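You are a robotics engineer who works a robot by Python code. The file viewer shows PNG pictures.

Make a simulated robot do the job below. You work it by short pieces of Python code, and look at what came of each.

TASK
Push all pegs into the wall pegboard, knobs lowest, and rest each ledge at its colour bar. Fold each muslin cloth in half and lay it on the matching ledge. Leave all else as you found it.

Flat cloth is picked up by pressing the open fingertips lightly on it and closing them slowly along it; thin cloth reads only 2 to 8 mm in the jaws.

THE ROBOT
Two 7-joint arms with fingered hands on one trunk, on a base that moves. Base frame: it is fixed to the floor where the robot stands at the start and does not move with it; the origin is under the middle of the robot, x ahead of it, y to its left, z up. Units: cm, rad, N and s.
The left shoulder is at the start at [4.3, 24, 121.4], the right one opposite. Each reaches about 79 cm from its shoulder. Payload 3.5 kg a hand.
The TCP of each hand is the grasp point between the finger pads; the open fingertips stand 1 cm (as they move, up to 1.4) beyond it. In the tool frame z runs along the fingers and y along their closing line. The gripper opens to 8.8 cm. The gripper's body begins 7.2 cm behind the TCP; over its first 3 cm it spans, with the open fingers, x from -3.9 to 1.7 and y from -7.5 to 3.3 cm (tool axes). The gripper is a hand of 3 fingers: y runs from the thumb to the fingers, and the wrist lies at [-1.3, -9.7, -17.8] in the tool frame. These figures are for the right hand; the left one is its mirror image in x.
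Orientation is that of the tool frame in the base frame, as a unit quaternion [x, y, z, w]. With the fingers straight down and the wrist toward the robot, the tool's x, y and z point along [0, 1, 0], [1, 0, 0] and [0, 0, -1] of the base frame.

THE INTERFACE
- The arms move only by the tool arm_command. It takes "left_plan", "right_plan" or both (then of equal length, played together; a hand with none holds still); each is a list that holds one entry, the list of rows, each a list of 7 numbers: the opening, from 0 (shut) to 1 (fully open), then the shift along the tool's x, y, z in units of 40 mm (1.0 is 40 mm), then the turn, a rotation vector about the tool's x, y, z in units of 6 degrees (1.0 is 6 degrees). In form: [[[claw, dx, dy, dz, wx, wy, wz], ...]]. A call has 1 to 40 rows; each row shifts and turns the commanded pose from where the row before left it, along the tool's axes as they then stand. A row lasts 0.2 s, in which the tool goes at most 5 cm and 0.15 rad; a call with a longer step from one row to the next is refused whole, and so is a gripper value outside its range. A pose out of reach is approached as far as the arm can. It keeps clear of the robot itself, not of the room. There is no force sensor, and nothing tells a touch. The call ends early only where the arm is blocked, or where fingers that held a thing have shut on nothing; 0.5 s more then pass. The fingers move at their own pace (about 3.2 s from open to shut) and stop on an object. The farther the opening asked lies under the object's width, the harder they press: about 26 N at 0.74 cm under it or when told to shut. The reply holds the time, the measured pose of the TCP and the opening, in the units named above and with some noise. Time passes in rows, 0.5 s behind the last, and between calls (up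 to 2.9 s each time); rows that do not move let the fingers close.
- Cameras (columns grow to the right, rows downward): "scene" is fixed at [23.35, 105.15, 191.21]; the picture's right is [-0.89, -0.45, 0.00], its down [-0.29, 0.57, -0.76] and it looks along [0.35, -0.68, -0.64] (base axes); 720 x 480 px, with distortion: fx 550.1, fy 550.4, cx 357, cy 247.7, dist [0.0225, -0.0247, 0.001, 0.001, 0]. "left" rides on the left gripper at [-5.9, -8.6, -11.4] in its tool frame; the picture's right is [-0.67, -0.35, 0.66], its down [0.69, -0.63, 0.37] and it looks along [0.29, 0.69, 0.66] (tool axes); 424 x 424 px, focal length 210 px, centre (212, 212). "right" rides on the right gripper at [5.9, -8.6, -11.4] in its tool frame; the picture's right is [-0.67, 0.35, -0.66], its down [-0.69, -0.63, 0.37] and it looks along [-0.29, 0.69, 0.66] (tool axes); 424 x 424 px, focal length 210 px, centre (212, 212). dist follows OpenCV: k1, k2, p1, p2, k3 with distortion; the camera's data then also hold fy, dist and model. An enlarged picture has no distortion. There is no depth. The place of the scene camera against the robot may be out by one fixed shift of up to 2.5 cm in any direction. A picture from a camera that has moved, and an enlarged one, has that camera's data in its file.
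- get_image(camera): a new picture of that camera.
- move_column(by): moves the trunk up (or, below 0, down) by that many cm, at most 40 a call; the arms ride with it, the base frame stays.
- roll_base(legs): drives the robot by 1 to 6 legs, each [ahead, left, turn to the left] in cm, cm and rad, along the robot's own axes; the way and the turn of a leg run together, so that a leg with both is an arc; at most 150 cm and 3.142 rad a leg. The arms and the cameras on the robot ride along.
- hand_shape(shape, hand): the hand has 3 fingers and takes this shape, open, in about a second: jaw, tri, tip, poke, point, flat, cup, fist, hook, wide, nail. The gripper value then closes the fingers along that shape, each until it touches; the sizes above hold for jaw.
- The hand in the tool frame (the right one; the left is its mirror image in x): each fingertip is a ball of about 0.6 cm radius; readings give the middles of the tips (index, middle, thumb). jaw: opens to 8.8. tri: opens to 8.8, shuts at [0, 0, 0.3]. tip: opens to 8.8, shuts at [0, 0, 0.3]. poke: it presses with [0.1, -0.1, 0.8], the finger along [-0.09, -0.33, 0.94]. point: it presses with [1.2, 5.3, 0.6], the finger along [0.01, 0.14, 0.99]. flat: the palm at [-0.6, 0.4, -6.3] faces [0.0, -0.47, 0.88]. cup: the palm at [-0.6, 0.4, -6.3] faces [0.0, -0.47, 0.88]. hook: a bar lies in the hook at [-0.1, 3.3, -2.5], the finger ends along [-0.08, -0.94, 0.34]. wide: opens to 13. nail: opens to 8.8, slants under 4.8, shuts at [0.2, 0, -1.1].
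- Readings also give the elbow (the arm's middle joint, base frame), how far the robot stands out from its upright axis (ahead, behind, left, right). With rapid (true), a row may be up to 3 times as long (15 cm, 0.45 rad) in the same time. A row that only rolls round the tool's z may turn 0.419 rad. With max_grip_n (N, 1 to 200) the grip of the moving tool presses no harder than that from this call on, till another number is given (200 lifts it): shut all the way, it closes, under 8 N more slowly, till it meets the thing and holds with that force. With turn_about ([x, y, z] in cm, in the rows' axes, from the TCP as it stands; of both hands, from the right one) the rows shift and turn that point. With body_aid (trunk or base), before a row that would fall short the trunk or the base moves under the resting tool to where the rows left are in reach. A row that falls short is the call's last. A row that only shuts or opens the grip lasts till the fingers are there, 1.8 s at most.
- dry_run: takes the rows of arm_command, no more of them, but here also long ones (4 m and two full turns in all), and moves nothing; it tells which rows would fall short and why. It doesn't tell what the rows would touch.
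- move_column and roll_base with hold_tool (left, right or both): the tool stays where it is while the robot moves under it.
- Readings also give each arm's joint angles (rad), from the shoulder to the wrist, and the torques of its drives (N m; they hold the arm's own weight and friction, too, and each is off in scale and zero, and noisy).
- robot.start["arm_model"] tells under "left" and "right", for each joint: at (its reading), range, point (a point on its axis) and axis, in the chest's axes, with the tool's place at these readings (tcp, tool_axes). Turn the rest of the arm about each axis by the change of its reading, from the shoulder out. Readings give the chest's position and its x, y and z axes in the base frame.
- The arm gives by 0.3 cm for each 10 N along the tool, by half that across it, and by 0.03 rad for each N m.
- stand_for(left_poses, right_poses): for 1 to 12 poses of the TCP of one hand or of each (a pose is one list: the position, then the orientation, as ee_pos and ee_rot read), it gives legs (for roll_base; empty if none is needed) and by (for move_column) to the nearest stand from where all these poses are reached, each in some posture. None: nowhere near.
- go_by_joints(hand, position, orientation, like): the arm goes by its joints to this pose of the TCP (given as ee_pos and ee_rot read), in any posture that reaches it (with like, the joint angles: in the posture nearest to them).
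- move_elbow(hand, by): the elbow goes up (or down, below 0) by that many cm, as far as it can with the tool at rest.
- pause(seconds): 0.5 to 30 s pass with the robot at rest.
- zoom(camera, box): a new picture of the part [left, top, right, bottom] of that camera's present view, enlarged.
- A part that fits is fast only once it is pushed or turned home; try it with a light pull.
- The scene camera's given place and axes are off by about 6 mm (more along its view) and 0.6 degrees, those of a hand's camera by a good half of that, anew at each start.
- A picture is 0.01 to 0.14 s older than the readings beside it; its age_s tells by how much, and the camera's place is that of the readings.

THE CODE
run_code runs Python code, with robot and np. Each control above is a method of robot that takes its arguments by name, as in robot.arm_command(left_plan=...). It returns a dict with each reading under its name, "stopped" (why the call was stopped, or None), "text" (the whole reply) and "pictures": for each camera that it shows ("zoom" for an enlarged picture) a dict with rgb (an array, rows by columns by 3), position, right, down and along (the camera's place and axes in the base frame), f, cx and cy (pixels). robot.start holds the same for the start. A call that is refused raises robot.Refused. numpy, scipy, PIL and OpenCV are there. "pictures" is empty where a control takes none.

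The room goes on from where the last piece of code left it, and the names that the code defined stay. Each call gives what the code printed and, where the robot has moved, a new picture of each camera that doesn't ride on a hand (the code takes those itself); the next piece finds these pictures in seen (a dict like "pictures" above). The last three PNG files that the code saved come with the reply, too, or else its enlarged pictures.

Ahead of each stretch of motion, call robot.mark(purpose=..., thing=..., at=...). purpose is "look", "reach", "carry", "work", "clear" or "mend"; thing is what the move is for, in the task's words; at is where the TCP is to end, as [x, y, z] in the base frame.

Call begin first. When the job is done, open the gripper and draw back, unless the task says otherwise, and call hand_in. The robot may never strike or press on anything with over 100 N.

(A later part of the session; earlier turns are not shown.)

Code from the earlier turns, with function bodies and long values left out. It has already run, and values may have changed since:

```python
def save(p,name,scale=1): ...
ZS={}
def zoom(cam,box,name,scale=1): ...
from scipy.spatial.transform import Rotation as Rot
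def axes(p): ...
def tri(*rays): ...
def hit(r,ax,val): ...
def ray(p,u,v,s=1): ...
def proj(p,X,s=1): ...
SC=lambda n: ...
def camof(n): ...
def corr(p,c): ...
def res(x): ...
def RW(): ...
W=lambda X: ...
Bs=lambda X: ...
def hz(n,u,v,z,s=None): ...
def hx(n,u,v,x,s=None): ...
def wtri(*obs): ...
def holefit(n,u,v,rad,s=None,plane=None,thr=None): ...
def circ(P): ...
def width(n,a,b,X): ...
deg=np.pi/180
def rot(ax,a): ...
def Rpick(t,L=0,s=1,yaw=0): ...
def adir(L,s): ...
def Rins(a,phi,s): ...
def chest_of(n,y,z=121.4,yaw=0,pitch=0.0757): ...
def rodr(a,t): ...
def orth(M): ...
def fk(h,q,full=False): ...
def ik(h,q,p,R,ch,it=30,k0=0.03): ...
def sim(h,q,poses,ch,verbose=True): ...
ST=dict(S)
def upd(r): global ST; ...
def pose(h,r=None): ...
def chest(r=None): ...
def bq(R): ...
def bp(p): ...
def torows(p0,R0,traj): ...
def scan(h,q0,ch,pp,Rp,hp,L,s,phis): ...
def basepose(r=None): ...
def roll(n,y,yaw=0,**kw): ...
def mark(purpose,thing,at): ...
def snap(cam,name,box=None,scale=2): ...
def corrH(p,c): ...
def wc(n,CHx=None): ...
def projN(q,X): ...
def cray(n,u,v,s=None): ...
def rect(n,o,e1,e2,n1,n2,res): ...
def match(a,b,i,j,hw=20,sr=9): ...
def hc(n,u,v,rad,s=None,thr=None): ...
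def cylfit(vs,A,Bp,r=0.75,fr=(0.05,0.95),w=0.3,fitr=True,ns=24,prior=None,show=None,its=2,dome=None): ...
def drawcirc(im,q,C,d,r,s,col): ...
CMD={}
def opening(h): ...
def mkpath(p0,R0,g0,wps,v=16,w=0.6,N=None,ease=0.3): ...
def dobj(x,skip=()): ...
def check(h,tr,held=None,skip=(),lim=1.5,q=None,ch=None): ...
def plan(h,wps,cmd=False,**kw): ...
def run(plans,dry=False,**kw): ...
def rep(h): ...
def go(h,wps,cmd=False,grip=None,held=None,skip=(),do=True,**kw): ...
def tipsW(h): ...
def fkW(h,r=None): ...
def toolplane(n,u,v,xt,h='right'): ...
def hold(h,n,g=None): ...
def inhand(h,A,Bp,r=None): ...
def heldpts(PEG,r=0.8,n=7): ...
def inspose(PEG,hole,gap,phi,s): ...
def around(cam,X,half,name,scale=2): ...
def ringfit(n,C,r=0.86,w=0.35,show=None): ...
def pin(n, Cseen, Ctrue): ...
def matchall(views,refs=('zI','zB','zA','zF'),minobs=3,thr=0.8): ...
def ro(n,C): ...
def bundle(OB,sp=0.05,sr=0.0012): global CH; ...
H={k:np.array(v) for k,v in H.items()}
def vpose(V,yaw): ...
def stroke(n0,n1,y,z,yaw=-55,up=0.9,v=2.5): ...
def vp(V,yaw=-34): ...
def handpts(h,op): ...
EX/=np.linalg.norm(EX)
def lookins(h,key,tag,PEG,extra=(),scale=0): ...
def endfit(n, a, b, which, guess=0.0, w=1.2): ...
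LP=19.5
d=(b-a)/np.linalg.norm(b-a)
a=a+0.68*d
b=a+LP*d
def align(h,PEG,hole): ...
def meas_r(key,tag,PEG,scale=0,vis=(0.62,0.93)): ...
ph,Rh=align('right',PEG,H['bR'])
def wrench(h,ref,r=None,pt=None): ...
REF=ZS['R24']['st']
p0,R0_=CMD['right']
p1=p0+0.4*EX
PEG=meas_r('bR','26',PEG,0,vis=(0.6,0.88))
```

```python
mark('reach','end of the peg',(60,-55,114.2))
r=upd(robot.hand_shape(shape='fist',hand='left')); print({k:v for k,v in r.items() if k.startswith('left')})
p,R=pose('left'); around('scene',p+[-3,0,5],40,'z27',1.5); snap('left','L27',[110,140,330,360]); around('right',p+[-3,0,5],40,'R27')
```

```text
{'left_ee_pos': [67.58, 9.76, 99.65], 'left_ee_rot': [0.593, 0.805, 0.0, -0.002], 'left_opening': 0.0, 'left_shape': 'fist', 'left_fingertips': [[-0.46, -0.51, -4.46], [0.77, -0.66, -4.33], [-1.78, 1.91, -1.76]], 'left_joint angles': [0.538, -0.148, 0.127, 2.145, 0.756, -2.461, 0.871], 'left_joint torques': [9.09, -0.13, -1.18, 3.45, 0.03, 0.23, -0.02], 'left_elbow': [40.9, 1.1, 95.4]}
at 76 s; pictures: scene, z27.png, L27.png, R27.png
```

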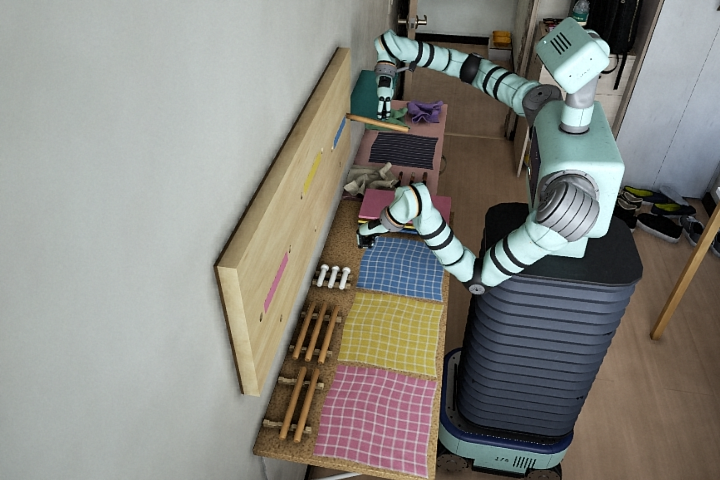

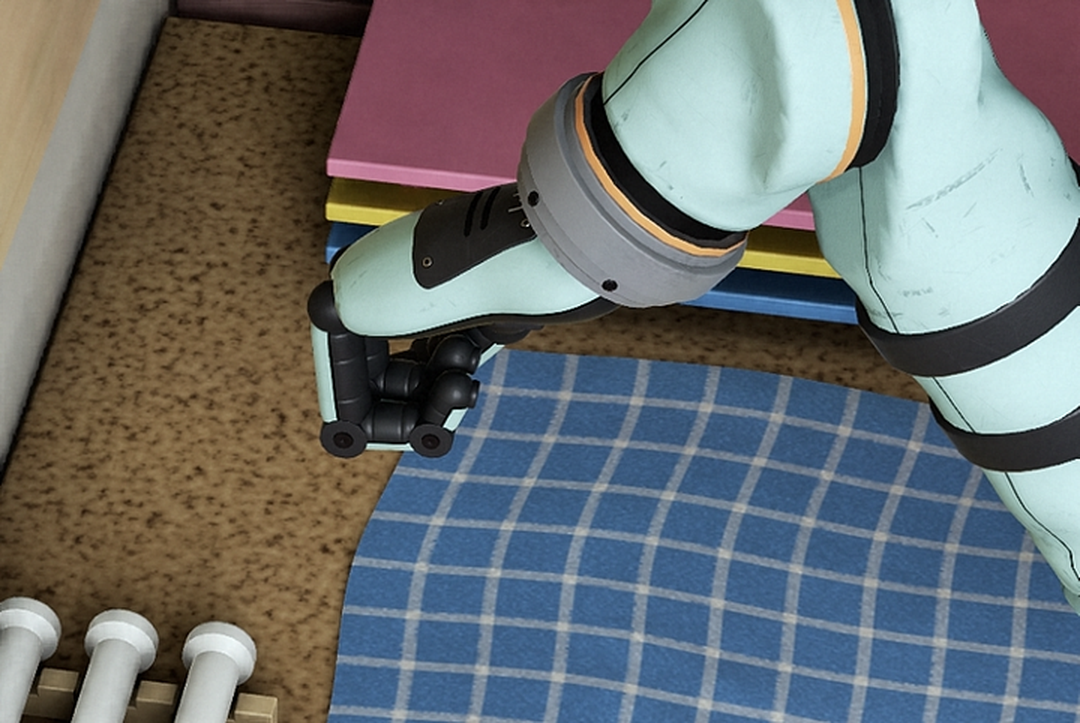

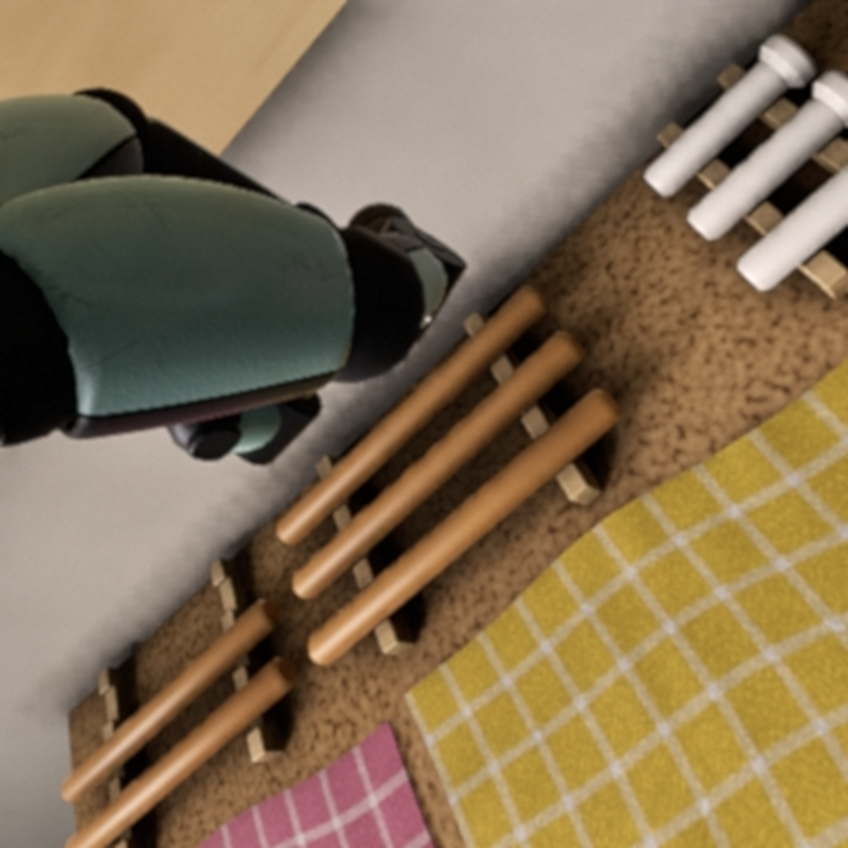

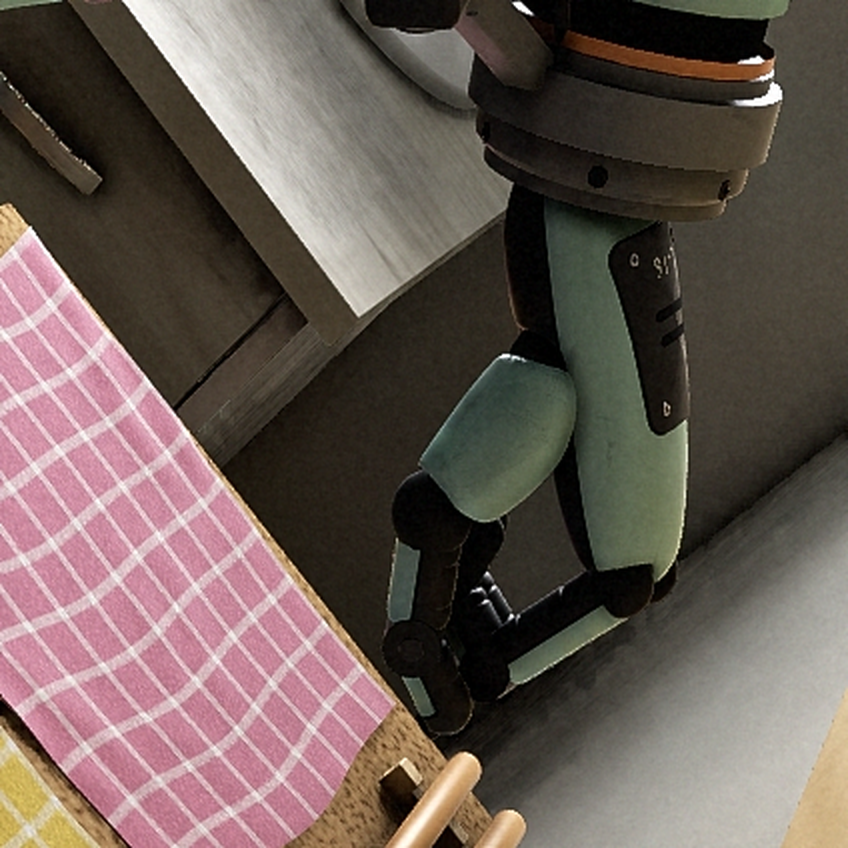

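```python
snap('scene','z28',[320,80,470,180],1.5); snap('right','R28'); snap('scene','z28f',None,1.5)
print({k:v for k,v in ST.items() if k.startswith('right')})
```

```text
{'right_ee_pos': [83.4, -31.72, 114.46], 'right_ee_rot': [-0.149, 0.988, 0.028, 0.012], 'right_opening': 0.59, 'right_shape': 'jaw', 'right_fingertips': [[0.64, -0.39, -0.21], [-0.98, 0.29, 0.01], [-0.01, 1.15, -0.97]], 'right_joint angles': [1.222, 1.201, -0.716, 1.459, 2.674, -1.824, -0.424], 'right_joint torques': [12.3, 5.81, 5.09, 0.38, 0.31, 0.23, 0.11], 'right_elbow': [65.9, -59.0, 122.8]}
at 76 s; pictures: z28.png, R28.png, z28f.png
```

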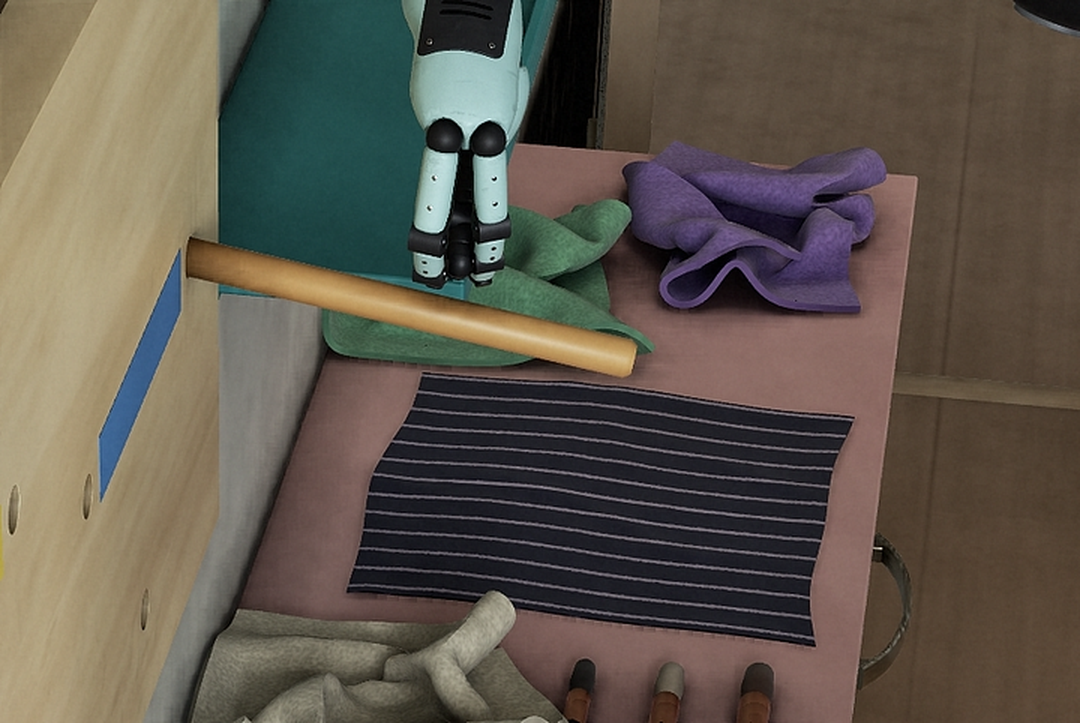

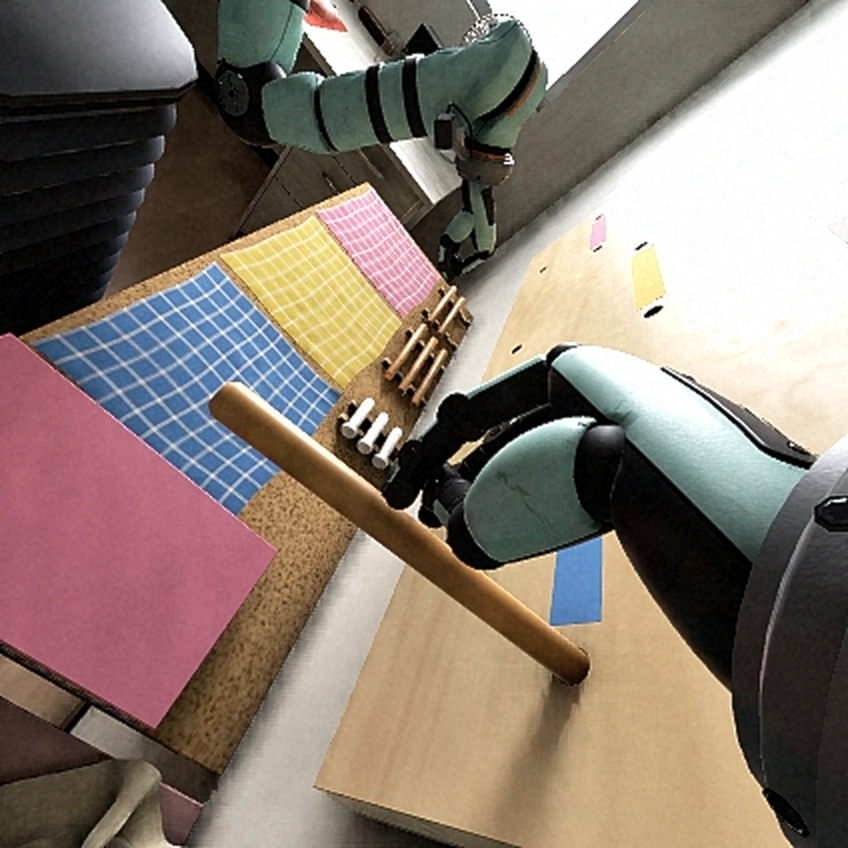

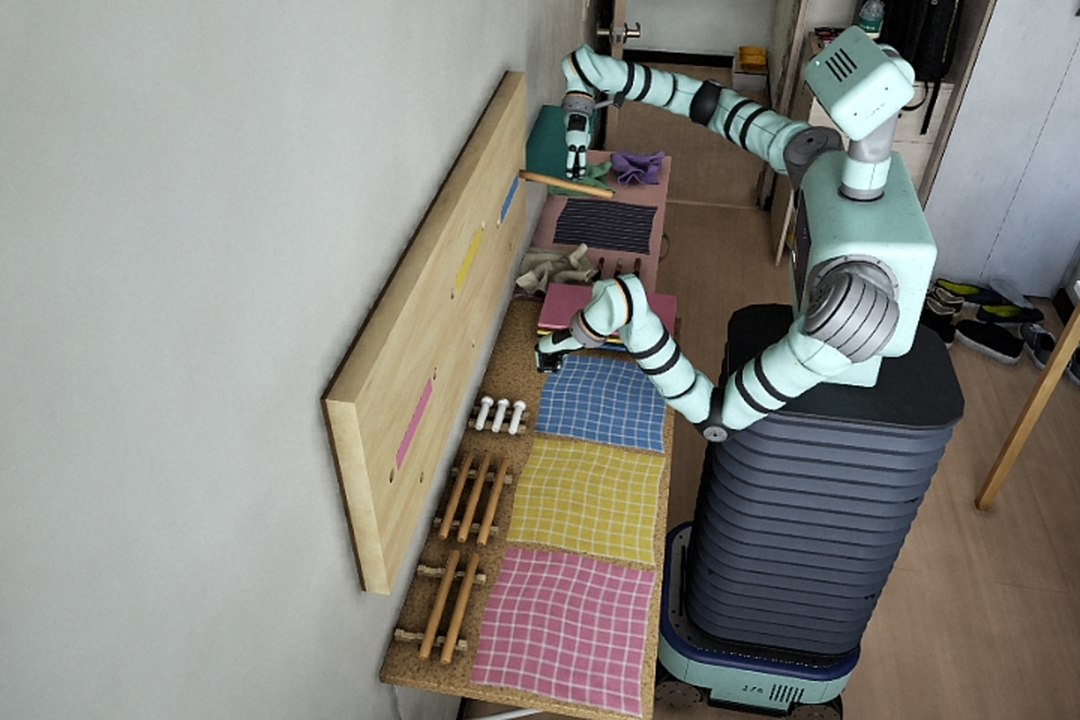

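```python
e0=wtri(('z28',634,358),('R28',222,397)); print(e0)
snap('right','R28z',[200,240,320,360],0)
a,b,_=cylfit([('z28',(0.03,0.95)),('R28',(0.03,0.38)),('R28z',(0.62,0.95))],e0[0],H['bR']+0.35*EX,r=0.8,w=0.3,fitr=False,its=3)
d=(b-a)/np.linalg.norm(b-a); e=endfit('z28',a,b,0); a=a-e*d; b=a+LP*d; print(a,b,d,inhand('right',a,b))
for nm,u,v,xt in [('pip',344,439,1.4),('dip',431,441,1.4),('front',388,451,1.0),('mcp',330,305,1.4)]: print(nm,toolplane('z27',u,v,xt,'left'))
```

```text
(array([ 63.252, -54.668, 111.361]), [0.07, 0.07])
cyl [ 63.256 -54.604 111.33 ] [ 82.339 -54.644 114.294] r 0.792 n 135 inl 127 med 0.004
[ 63.162 -54.603 111.316] [ 82.431 -54.644 114.309] [ 0.988 -0.002  0.153] (array([ 7.461, -0.074,  2.907]), array([-11.894,  -0.043,   0.532]))
pip [ 1.4    2.289 -2.759]
dip [ 1.4   -0.141 -3.035]
front [ 1.     1.113 -2.164]
mcp [ 1.4    2.703 -7.427]
at 76 s; pictures: 169_zoom.png
```

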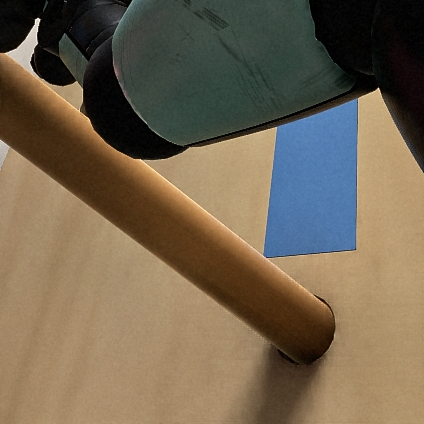

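```python
def Rpush(psi,h='left',yaw=0,pitch=0):
    m=1 if h=='left' else -1
    y=np.array([0,-m*np.sin(psi*deg),np.cos(psi*deg)]); z=np.array([1.,0,0]); return rot('z',yaw*deg)@rot('y',pitch*deg)@np.array([np.cross(y,z),y,z]).T
FP={'left':np.array([0.3,1.1,-2.2]),'right':np.array([-0.3,1.1,-2.2])}
def fistpose(h,X,R): return np.array(X)-R@FP[h],R
ql=np.array(ST['left_joint angles']); ch=chest()
for psi in(-30,0,30,60,90):
    R=Rpush(psi); print(psi,end=' '); sim('left',ql,[('pre',*fistpose('left',(60,-54.6,114.2),R)),('end',*fistpose('left',(66,-54.6,114.2),R))],ch)
```

```text
-30 pre      [ 1.11 -0.4  -1.07  0.68 -0.68 -2.25  2.88] err 21.67 step 0.33 elbow [ 44. -24. 106.]
end      [ 1.29 -0.4  -1.04  0.6  -0.48 -2.24  2.96] err 19.63 step 0.15 elbow [ 46. -25. 110.]
0 pre      [ 1.05 -0.4  -1.24  0.97 -0.84 -1.89  2.18] err 5.63 step 0.29 elbow [ 43. -23. 105.]
end      [ 1.23 -0.4  -1.23  0.73 -0.71 -1.84  2.35] err 6.23 step 0.13 elbow [ 45. -24. 109.]
30 pre      [ 1.15 -0.23 -1.37  1.35 -0.63 -1.69  1.53] err 0.00 step 0.21 elbow [ 47. -20. 106.]
end      [ 1.25 -0.21 -1.34  1.18 -0.63 -1.58  1.64] err 0.00 step 0.09 elbow [ 49. -20. 109.]
60 pre      [ 1.33 -0.07 -1.41  1.6  -0.23 -1.61  0.99] err 0.00 step 0.20 elbow [ 51. -17. 111.]
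end      [ 1.41 -0.03 -1.41  1.45 -0.25 -1.45  1.07] err 0.00 step 0.08 elbow [ 53. -16. 113.]
90 pre      [ 1.5  -0.   -1.36  1.71  0.25 -1.6   0.48] err 0.00 step 0.19 elbow [ 53. -17. 116.]
end      [ 1.57  0.06 -1.39  1.56  0.2  -1.38  0.49] err 0.00 step 0.12 elbow [ 54. -16. 118.]
at 76 s; pictures: none, as the robot has not moved
```

```python
def slerp(R0,R1,t): return R0@Rot.from_rotvec(Rot.from_matrix(R0.T@R1).as_rotvec()*t).as_matrix()
Rf=Rpush(60); pf,_=fistpose('left',(60,-54.62,114.1),Rf); pl0,Rl0=pose('left')
plL=plan('left',[((61,-28,105),slerp(Rl0,Rf,0.55),8.8),(pf+[-1,3,-0.7],Rf,8.8),(pf,Rf,8.8,6)])
def Rax(d,phi,s):
    R=Rins(np.array([s,0,0.]),phi,s); v=np.cross([1,0,0],d); return Rot.from_rotvec(v/np.linalg.norm(v)*np.arcsin(np.linalg.norm(v))).as_matrix()@R
Rg=Rax(d,3,-1); Pg=b-12.0*d-Rg[:,2]*0.25
p0,R0_=pose('right'); tr=[(p0+[0,0,0.3],R0_,3/8.8),(p0+[0,0,0.5],R0_,3/8.8)]+[(p0+[0,0,0.5],R0_,3/8.8)]*4
tr+=mkpath(tr[-1][0],R0_,3/8.8,[(Pg,Rg,3)],v=2.5,w=0.3)
plR=(p0,R0_,tr); check('right',tr); check('left',plL[2])
mark('mend','hanging peg',Pg)
r=run({'left':plL,'right':plR},dry=True)
if 'every row' in r['text']:
    run({'left':plL,'right':plR},max_grip_n=8); print(tipsW('right'))
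    snap('scene','z29',[320,80,470,180],1.5); snap('right','R29'); snap('left','L29')
```

```text
right rows 12 ikerr 0.00 step 0.04 q [ 1.04  1.15 -0.49  1.57  2.48 -1.79 -0.44] elb [ 45. -76. 119.] near: {}
left rows 21 ikerr 0.00 step 0.14 q [ 1.25 -0.09 -1.35  1.6  -0.32 -1.53  0.89] elb [ 51. -17. 109.] near: {}
dry: ok
left t 81.0 p [ 62.08 -53.67 113.54] err [-0.12  0.14  0.25] [-0.2 -0.1 -0.1] open 0.0 q [ 1.41 -0.06 -1.45  1.62 -0.14 -1.69  1.08] tq [10.45, 0.53, 5.65, 1.51, -0.63, -0.22, -0.05] tips [[-0.44, -0.4, -4.97], [0.79, -0.57, -4.78], [-1.63, 1.5, -1.55]]
right t 81.0 p [ 70.6  -54.61 112.68] err [ 0.07  0.02 -0.03] [ 0.2 -0.1 -0.2] open 2.81 q [ 1.1   1.23 -0.63  1.58  2.52 -1.66 -0.52] tq [11.46, 6.56, 5.35, 0.59, 0.31, 0.31, 0.1] tips [[0.49, 2.02, 0.28], [-1.01, 2.14, 0.42], [-0.04, -2.2, 0.32]]
[[ 70.159 -52.575 112.44 ]
 [ 71.662 -52.457 112.542]
 [ 70.699 -56.79  112.248]]
at 81 s; pictures: scene, z29.png, R29.png, L29.png
```

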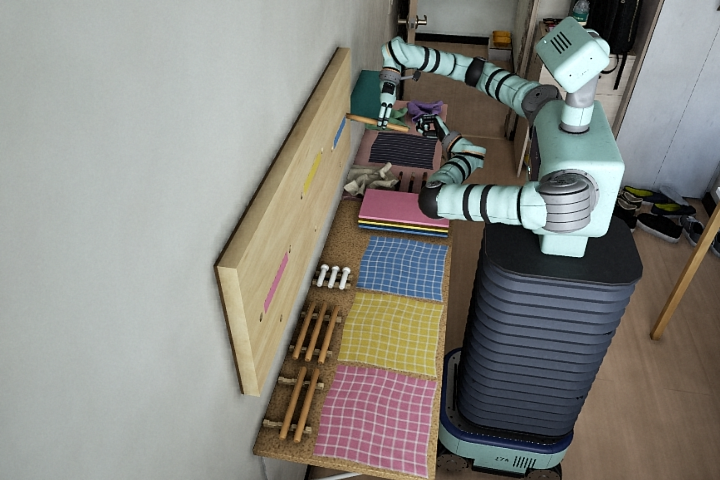

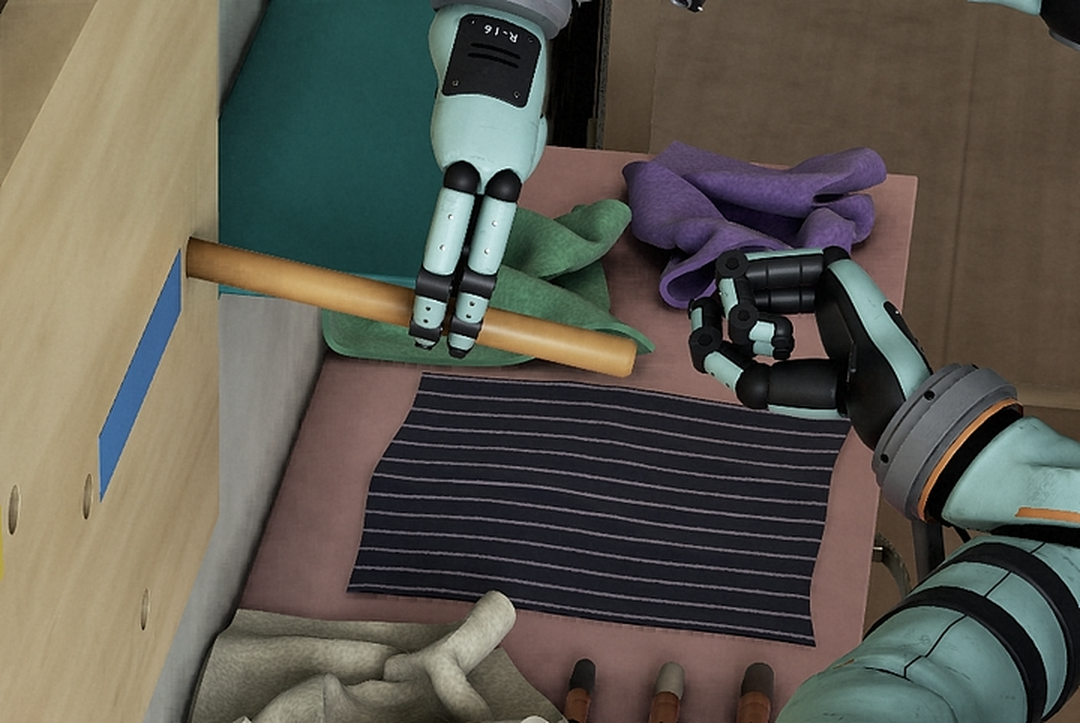

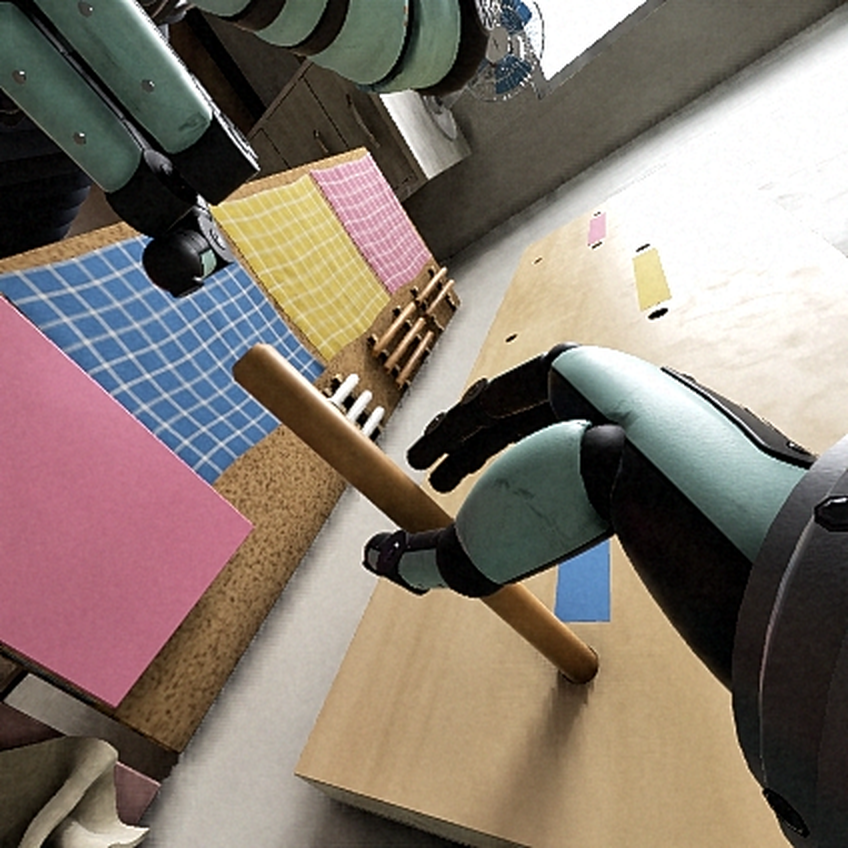

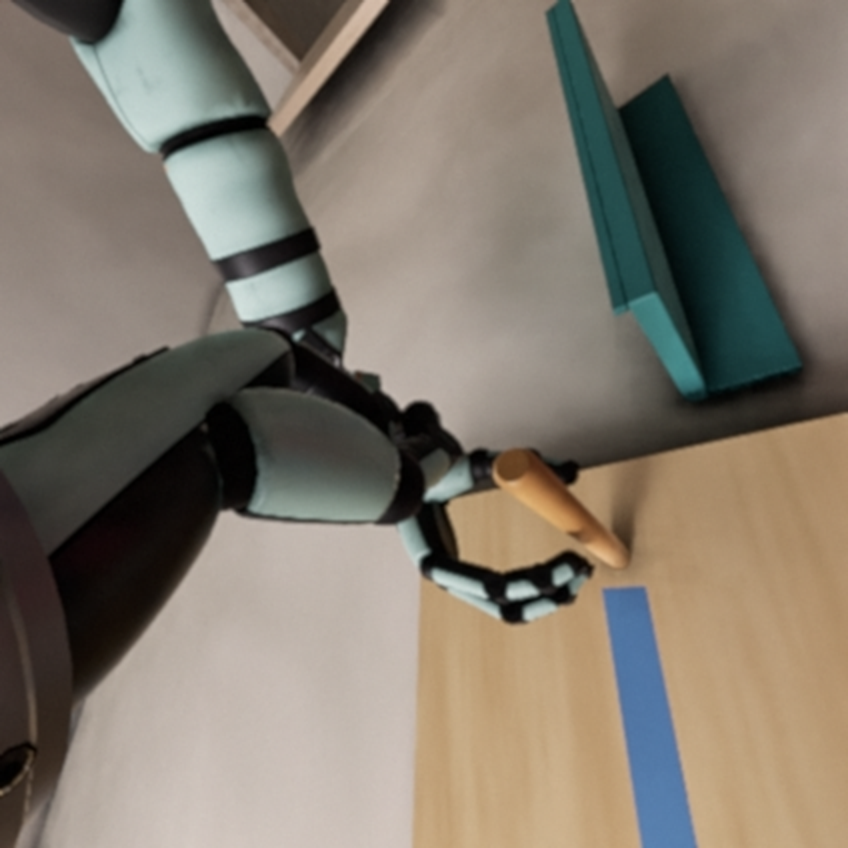

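```python
p0,R0_=pose('right'); piv=H['bR']+0.3*EX
Rr=Rot.from_rotvec(np.cross(d,EX)/np.linalg.norm(np.cross(d,EX))*np.arccos(d@EX))
tr=[(p0,R0_,0.)]*2
for t in(0.1,0.3,0.55,0.8,0.95,1):
    M=Rot.from_rotvec(Rr.as_rotvec()*t).as_matrix(); tr.append((piv+M@(p0-piv)+0.12*EX*min(1,3*t),M@R0_,0.))
PEG=inhand('right',a,b)
mark('mend','hanging peg',tr[-1][0])
run({'right':(p0,R0_,tr)},max_grip_n=8); print(wrench('right',REF))
PEG=meas_r('bR','30',PEG,0,vis=(0.6,0.88))
snap('scene','z30b',[370,90,490,170],1.5); snap('right','R30b',[0,0,230,230])
```

```text
right t 83.8 p [ 70.59 -54.62 114.45] err [-0.03 -0.02 -0.04] [-0.   0.3  0.1] open 0.93 q [ 1.24  1.19 -0.74  1.43  2.7  -1.85 -0.4 ] tq [12.89, 6.5, 5.08, 0.04, 0.29, 0.28, -0.01] tips [[0.49, 1.13, 0.45], [-1.04, 1.22, 0.4], [0.02, -1.24, 0.27]]
(array([-0.1, -1. ,  1. ]), array([ 0.66, -0.05, -0.41, -0.27,  0.03, -0.02, -0.05]))
cyl [ 63.027 -54.549 114.181] [ 82.527 -54.667 114.225] r 0.794 n 182 inl 160 med 0.009
depth 0.50 slip 0.02 axis at mouth [-0.044  0.004] dir deg [-0.175  0.13 ] in hand (array([7.586, 0.017, 0.301]), array([-11.914,  -0.004,   0.177]))
at 84 s; pictures: scene, z30b.png, R30b.png
```

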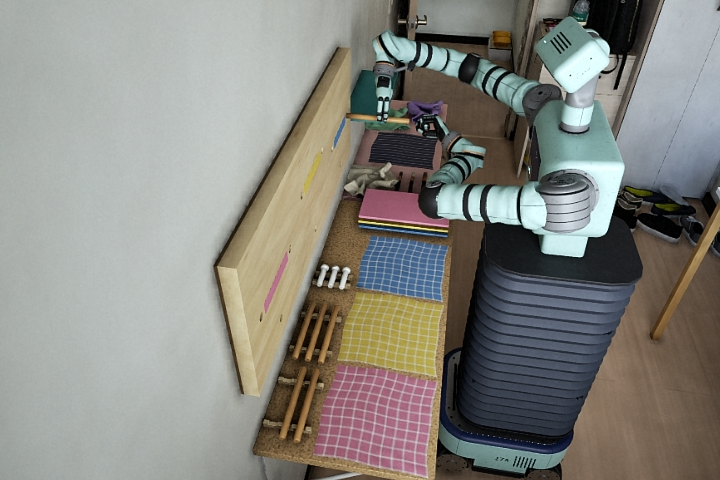

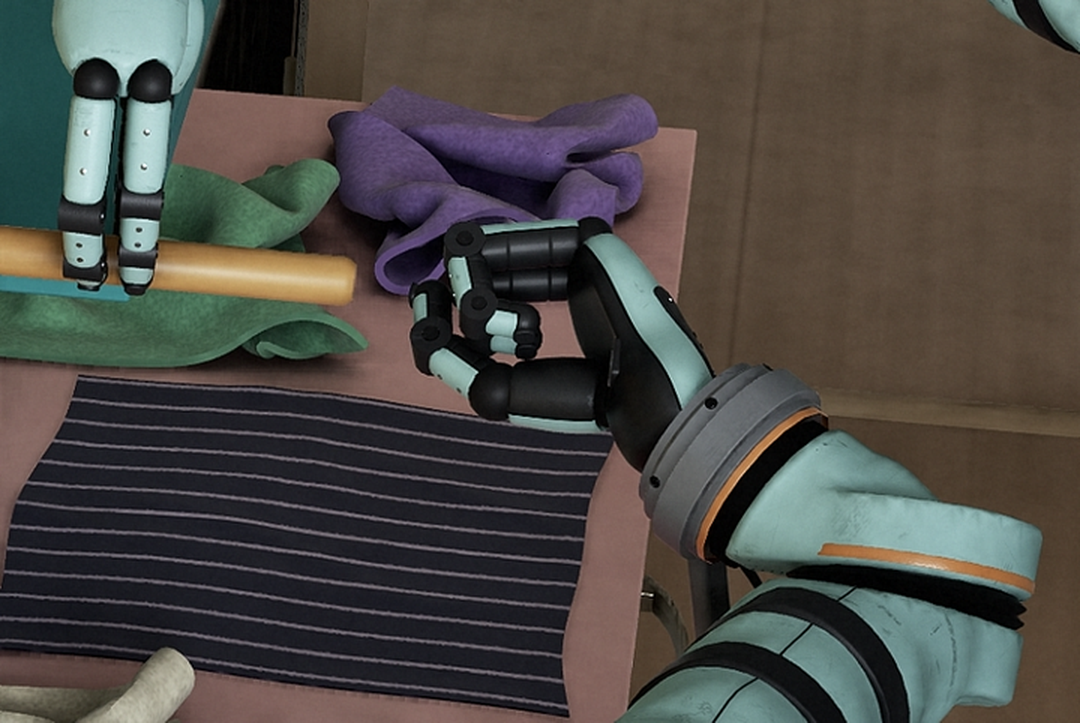

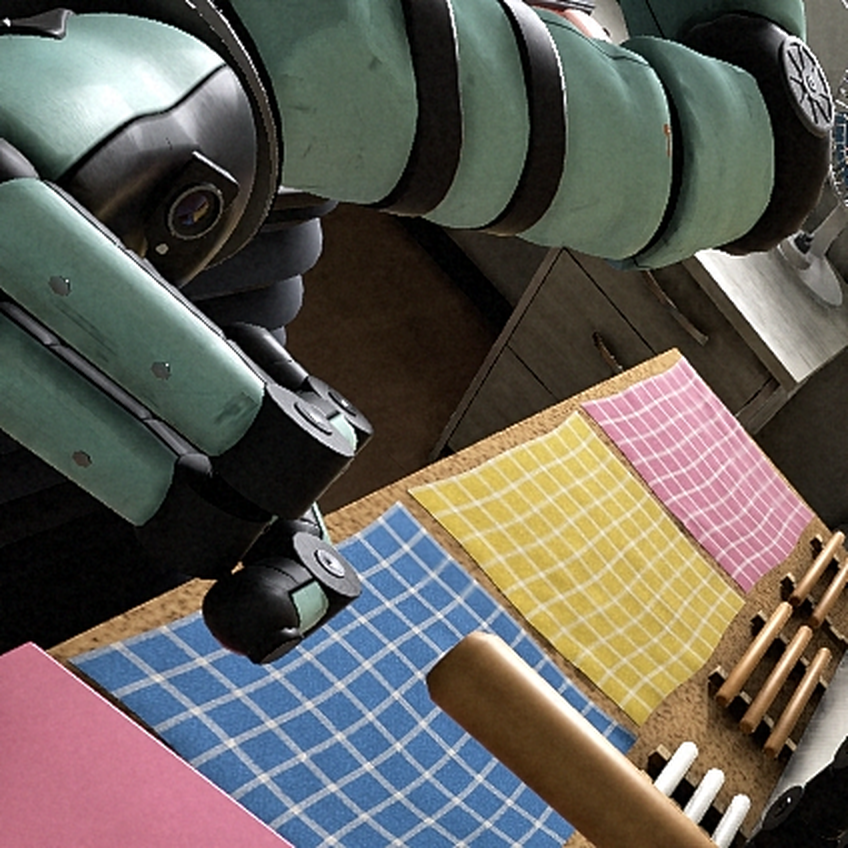

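```python
p,R=pose('left')
for nm,o1,o2 in[('pip',(464,238),(312,415)),('dip',(478,304),(343,402)),('thumb ip',(429,335),(328,562))]:
    X,e=wtri(('z30b',*o1),('R30b',*o2)); print(nm,X,e,R.T@(X-p))
pr,Rr_=pose('right'); E=pr+Rr_@PEG[0]; print('end',E,R.T@(E-p))
```

```text
pip [ 59.492 -54.579 116.069] [0.02, 0.02] [ 1.75   2.07  -2.611]
dip [ 58.774 -52.575 114.798] [0.01, 0.01] [ 1.658 -0.3   -3.334]
thumb ip [ 60.307 -53.843 112.887] [0.04, 0.04] [-0.632 -0.167 -1.803]
end [ 63.005 -54.549 114.181] [0.13  1.088 0.899]
at 84 s; pictures: none, as the robot has not moved
```

```python
FP={'left':np.array([0.6,1.9,-2.0]),'right':np.array([-0.6,1.9,-2.0])}
Ec=np.array([E[0],-54.58,114.2]); pc,_=fistpose('left',Ec,Rf)
p0,R0_,tr=plan('left',[(pc-1.0*EX,Rf,8.8,4),(pc-0.1*EX,Rf,8.8,3)]); n0=len(tr); tr+=mkpath(pc-0.1*EX,Rf,1,[(pc+0.9*EX,Rf,8.8,1.3)])
pr,Rr_=CMD['right']; trR=[(pr,Rr_,0.)]*(n0+1)+mkpath(pr,Rr_,0,[(pr+0.4*EX,Rr_,0)],N=len(tr)-n0-1)
REFL=dict(ST); mark('work','peg',tr[-1][0])
run({'left':(p0,R0_,tr),'right':(pr,Rr_,trR)}); print('L',wrench('left',REFL),'R',wrench('right',REF))
PEG=meas_r('bR','31',PEG,1,vis=(0.6,0.85))
```

```text
left t 87.4 p [ 65.28 -53.35 112.8 ] err [-0.63 -0.12  0.07] [ 0.2 -0.2 -0.3] open 0.0 q [ 1.45 -0.02 -1.49  1.55 -0.15 -1.6   1.15] tq [10.14, 6.11, 6.9, -2.53, 0.24, -0.71, 0.01] tips [[-0.44, -0.4, -4.97], [0.83, -0.59, -4.84], [-1.63, 1.5, -1.55]]
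right t 87.4 p [ 70.96 -54.61 114.5 ] err [-0.07 -0.01  0.01] [0.  0.1 0.2] open 1.07 q [ 1.25  1.16 -0.74  1.39  2.7  -1.86 -0.41] tq [13.37, 5.48, 5.63, 0.08, 0.18, 0.51, 0.03] tips [[0.56, 1.1, 0.27], [-0.91, 1.18, 0.37], [0.1, -1.29, 0.28]]
L (array([12.8, -1.1, -0.8]), array([ 0.7 , -0.05,  0.19,  0.19,  0.05, -0.05,  0.11])) R (array([1.8, 0. , 0.9]), array([ 0.85, -0.63,  0.01, -0.13, -0.02, -0.04,  0.04]))
cyl [ 63.372 -54.6   114.321] [ 82.873 -54.667 114.216] r 0.793 n 179 inl 156 med 0.010
depth 0.11 slip 0.76 axis at mouth [-0.044  0.   ] dir deg [-0.024 -0.31 ] in hand (array([ 8.346, -0.016,  0.172]), array([-11.153,  -0.035,   0.282]))
at 87 s; pictures: scene, z31.png, R31.png
```

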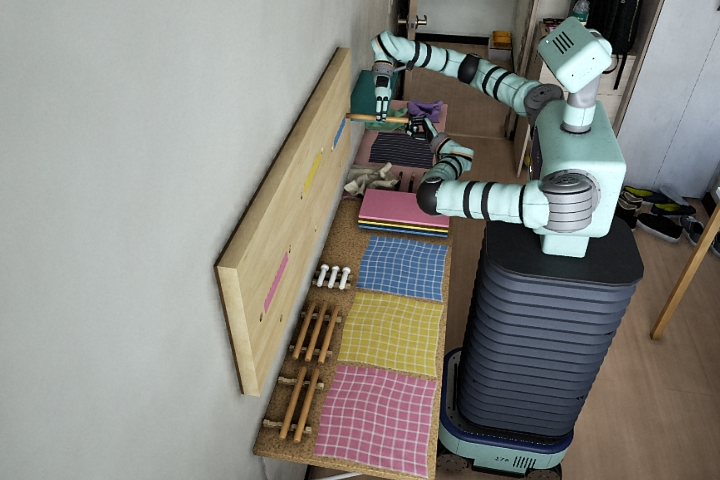

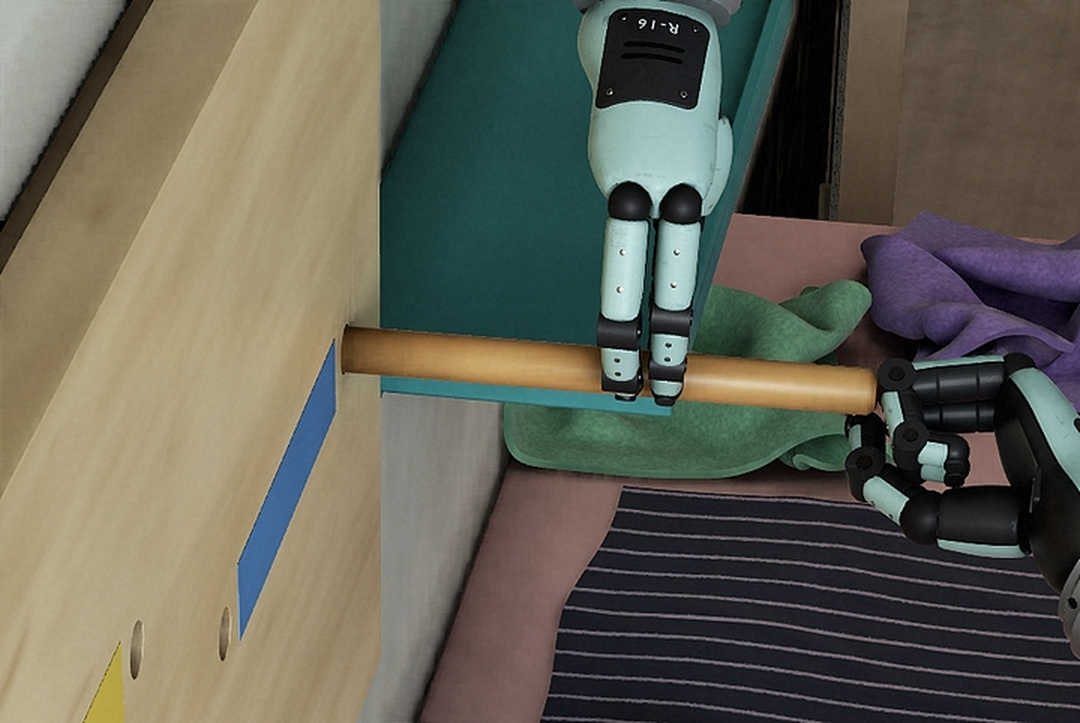

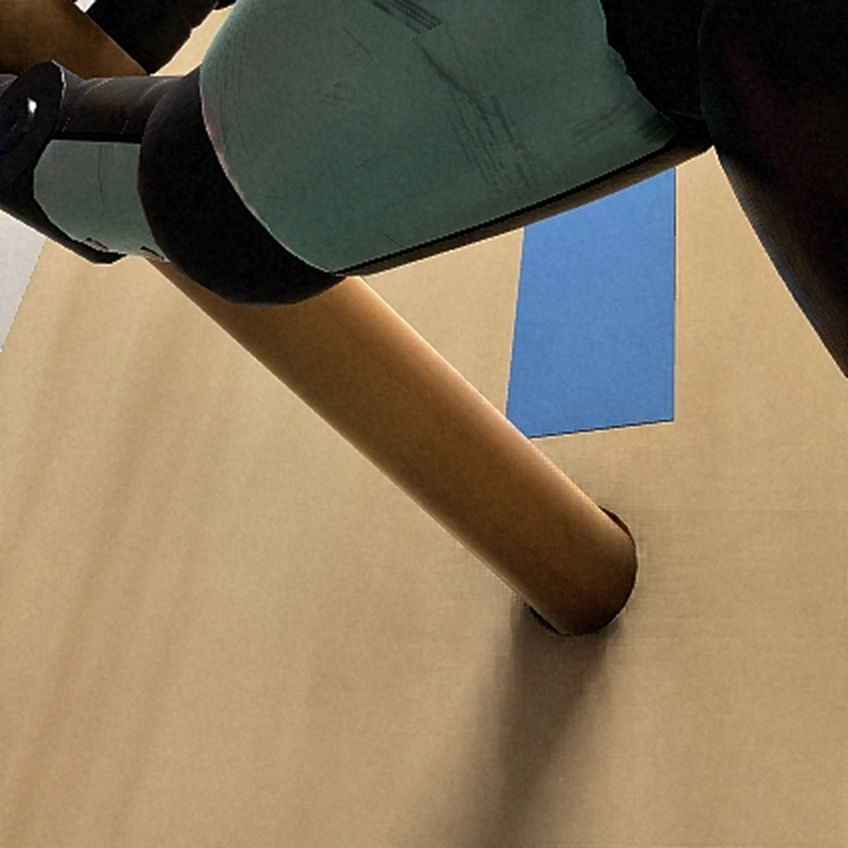

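```python
def fdepth(h,key,L=LP):
    p,R=pose(h); return (p+R@FP[h])[0]+L-H[key][0]
pl,Rl=CMD['left']; pr,Rr_=CMD['right']
trL=mkpath(pl,Rl,1,[(pl+1.5*EX,Rl,8.8,1.5)]); trR=mkpath(pr,Rr_,0,[(pr+1.1*EX,Rr_,0)],N=len(trL))
run({'left':(pl,Rl,trL),'right':(pr,Rr_,trR)}); print('L',wrench('left',REFL),'R',wrench('right',REF),'depth',fdepth('left','bR'))
around('scene',H['bR']-[11,0,0],42,'z32',1.5)
```

```text
left t 89.1 p [ 66.58 -53.4  112.76] err [-0.82 -0.15  0.03] [ 0.3 -0.2 -0.4] open 0.0 q [ 1.46 -0.01 -1.49  1.51 -0.17 -1.56  1.16] tq [10.07, 8.51, 7.36, -4.35, 0.54, -0.92, -0.06] tips [[-0.44, -0.4, -4.97], [0.82, -0.59, -4.8], [-1.63, 1.5, -1.55]]
right t 89.1 p [ 72.12 -54.67 114.47] err [-0.   -0.06 -0.02] [0.1 0.1 0.1] open 1.04 q [ 1.27  1.13 -0.75  1.32  2.69 -1.89 -0.42] tq [13.06, 5.94, 4.5, 0.91, 0.42, 0.09, 0.21] tips [[0.56, 1.1, 0.27], [-0.91, 1.18, 0.37], [-0.03, -1.21, 0.32]]
L (array([18. , -1.2, -0.9]), array([ 0.84, -0.06,  0.23,  0.24,  0.06, -0.04,  0.09])) R (array([-2.7, -0.7, -0.1]), array([ 1.5 , -0.34, -0.47,  0.11, -0.05, -0.01,  0.09])) depth 2.068157127744314
at 89 s; pictures: scene, z32.png
```

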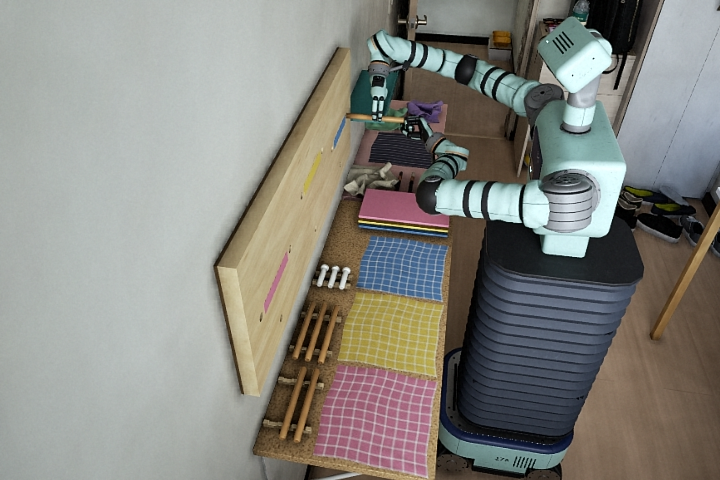

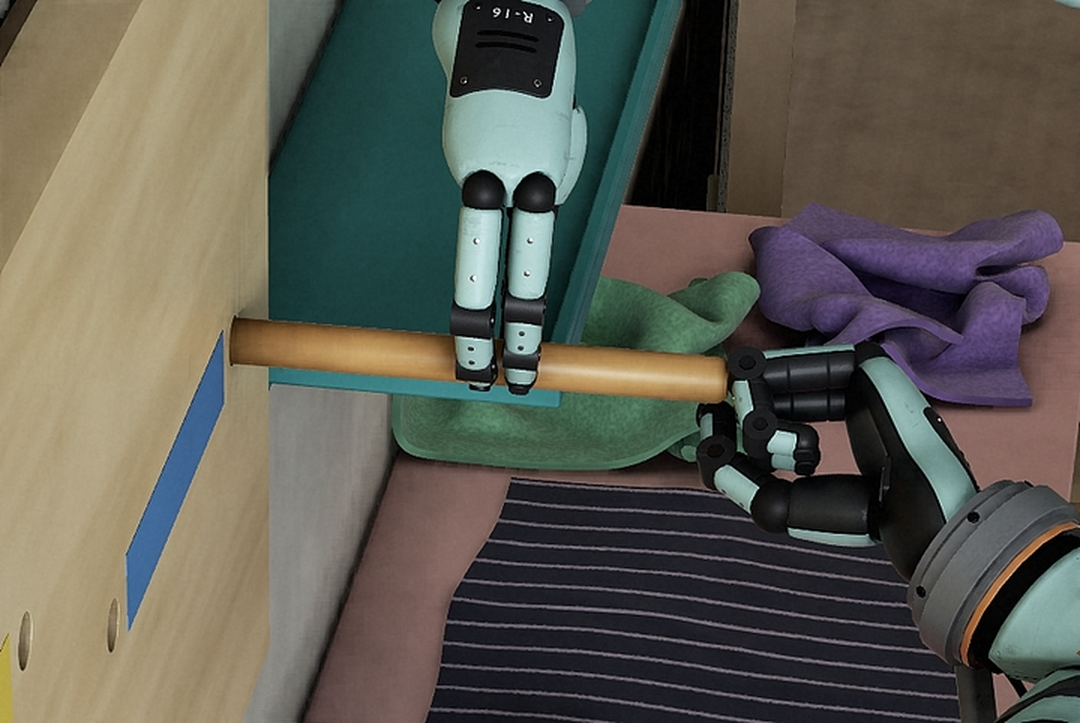

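```python
pl,Rl=CMD['left']; pr,Rr_=CMD['right']
trL=mkpath(pl,Rl,1,[(pl+1.6*EX,Rl,8.8,1.5)]); trR=mkpath(pr,Rr_,0,[(pr+1.1*EX,Rr_,0)],N=len(trL))
run({'left':(pl,Rl,trL),'right':(pr,Rr_,trR)}); print('L',wrench('left',REFL),'R',wrench('right',REF),'depth',fdepth('left','bR'))
```

```text
left t 90.7 p [ 67.7  -53.42 112.85] err [-1.3  -0.18  0.12] [ 0.2 -0.5 -0.8] open 0.0 q [ 1.49  0.   -1.51  1.47 -0.17 -1.52  1.19] tq [9.57, 12.47, 7.52, -8.03, 1.21, -1.1, -0.03] tips [[-0.44, -0.4, -4.97], [0.82, -0.59, -4.8], [-1.63, 1.5, -1.55]]
right t 90.7 p [ 73.03 -54.65 114.62] err [-0.2  -0.04  0.13] [ 0.  -0.   0.1] open 0.89 q [ 1.3   1.1  -0.76  1.26  2.69 -1.92 -0.43] tq [13.69, 4.92, 4.6, 0.92, 0.68, 0.12, 0.18] tips [[0.56, 1.1, 0.27], [-0.91, 1.18, 0.37], [-0.03, -1.21, 0.32]]
L (array([27.9, -2.4, -1.4]), array([ 0.86, -0.28,  0.02, -0.  ,  0.05, -0.08,  0.16])) R (array([-3.7,  0.2,  0. ]), array([ 2.03, -0.94, -0.39, -0.21, -0.02, -0.07,  0.02])) depth 3.1743489265004285
at 91 s; pictures: scene
```

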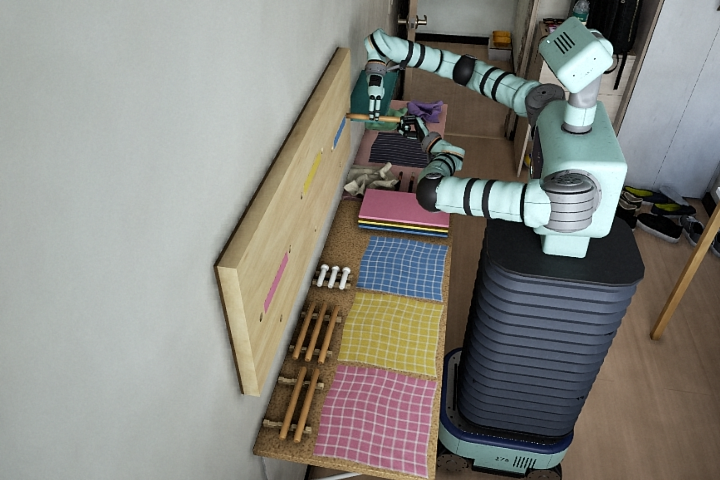

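```python
pl,Rl=CMD['left']
run({'left':(pl,Rl,mkpath(pl,Rl,1,[(pl+0.6*EX,Rl,8.8,1.5)]))}); print('L',wrench('left',REFL),'depth',fdepth('left','bR'))
around('scene',H['bR']-[11,0,0],42,'z33',1.5)
```

```text
left t 91.9 p [ 67.73 -53.5  112.93] err [-1.87 -0.25  0.2 ] [ 0.2 -0.8 -1. ] open 0.0 q [ 1.5   0.   -1.52  1.47 -0.18 -1.51  1.2 ] tq [9.8, 15.29, 8.68, -10.75, 1.7, -1.53, -0.06] tips [[-0.44, -0.4, -4.97], [0.81, -0.63, -4.93], [-1.63, 1.5, -1.55]]
L (array([35. , -2.1, -1.2]), array([ 1.36, -1.04,  0.59, -0.07,  0.14, -0.14,  0.2 ])) depth 3.1907196055687734
at 92 s; pictures: scene, z33.png
```

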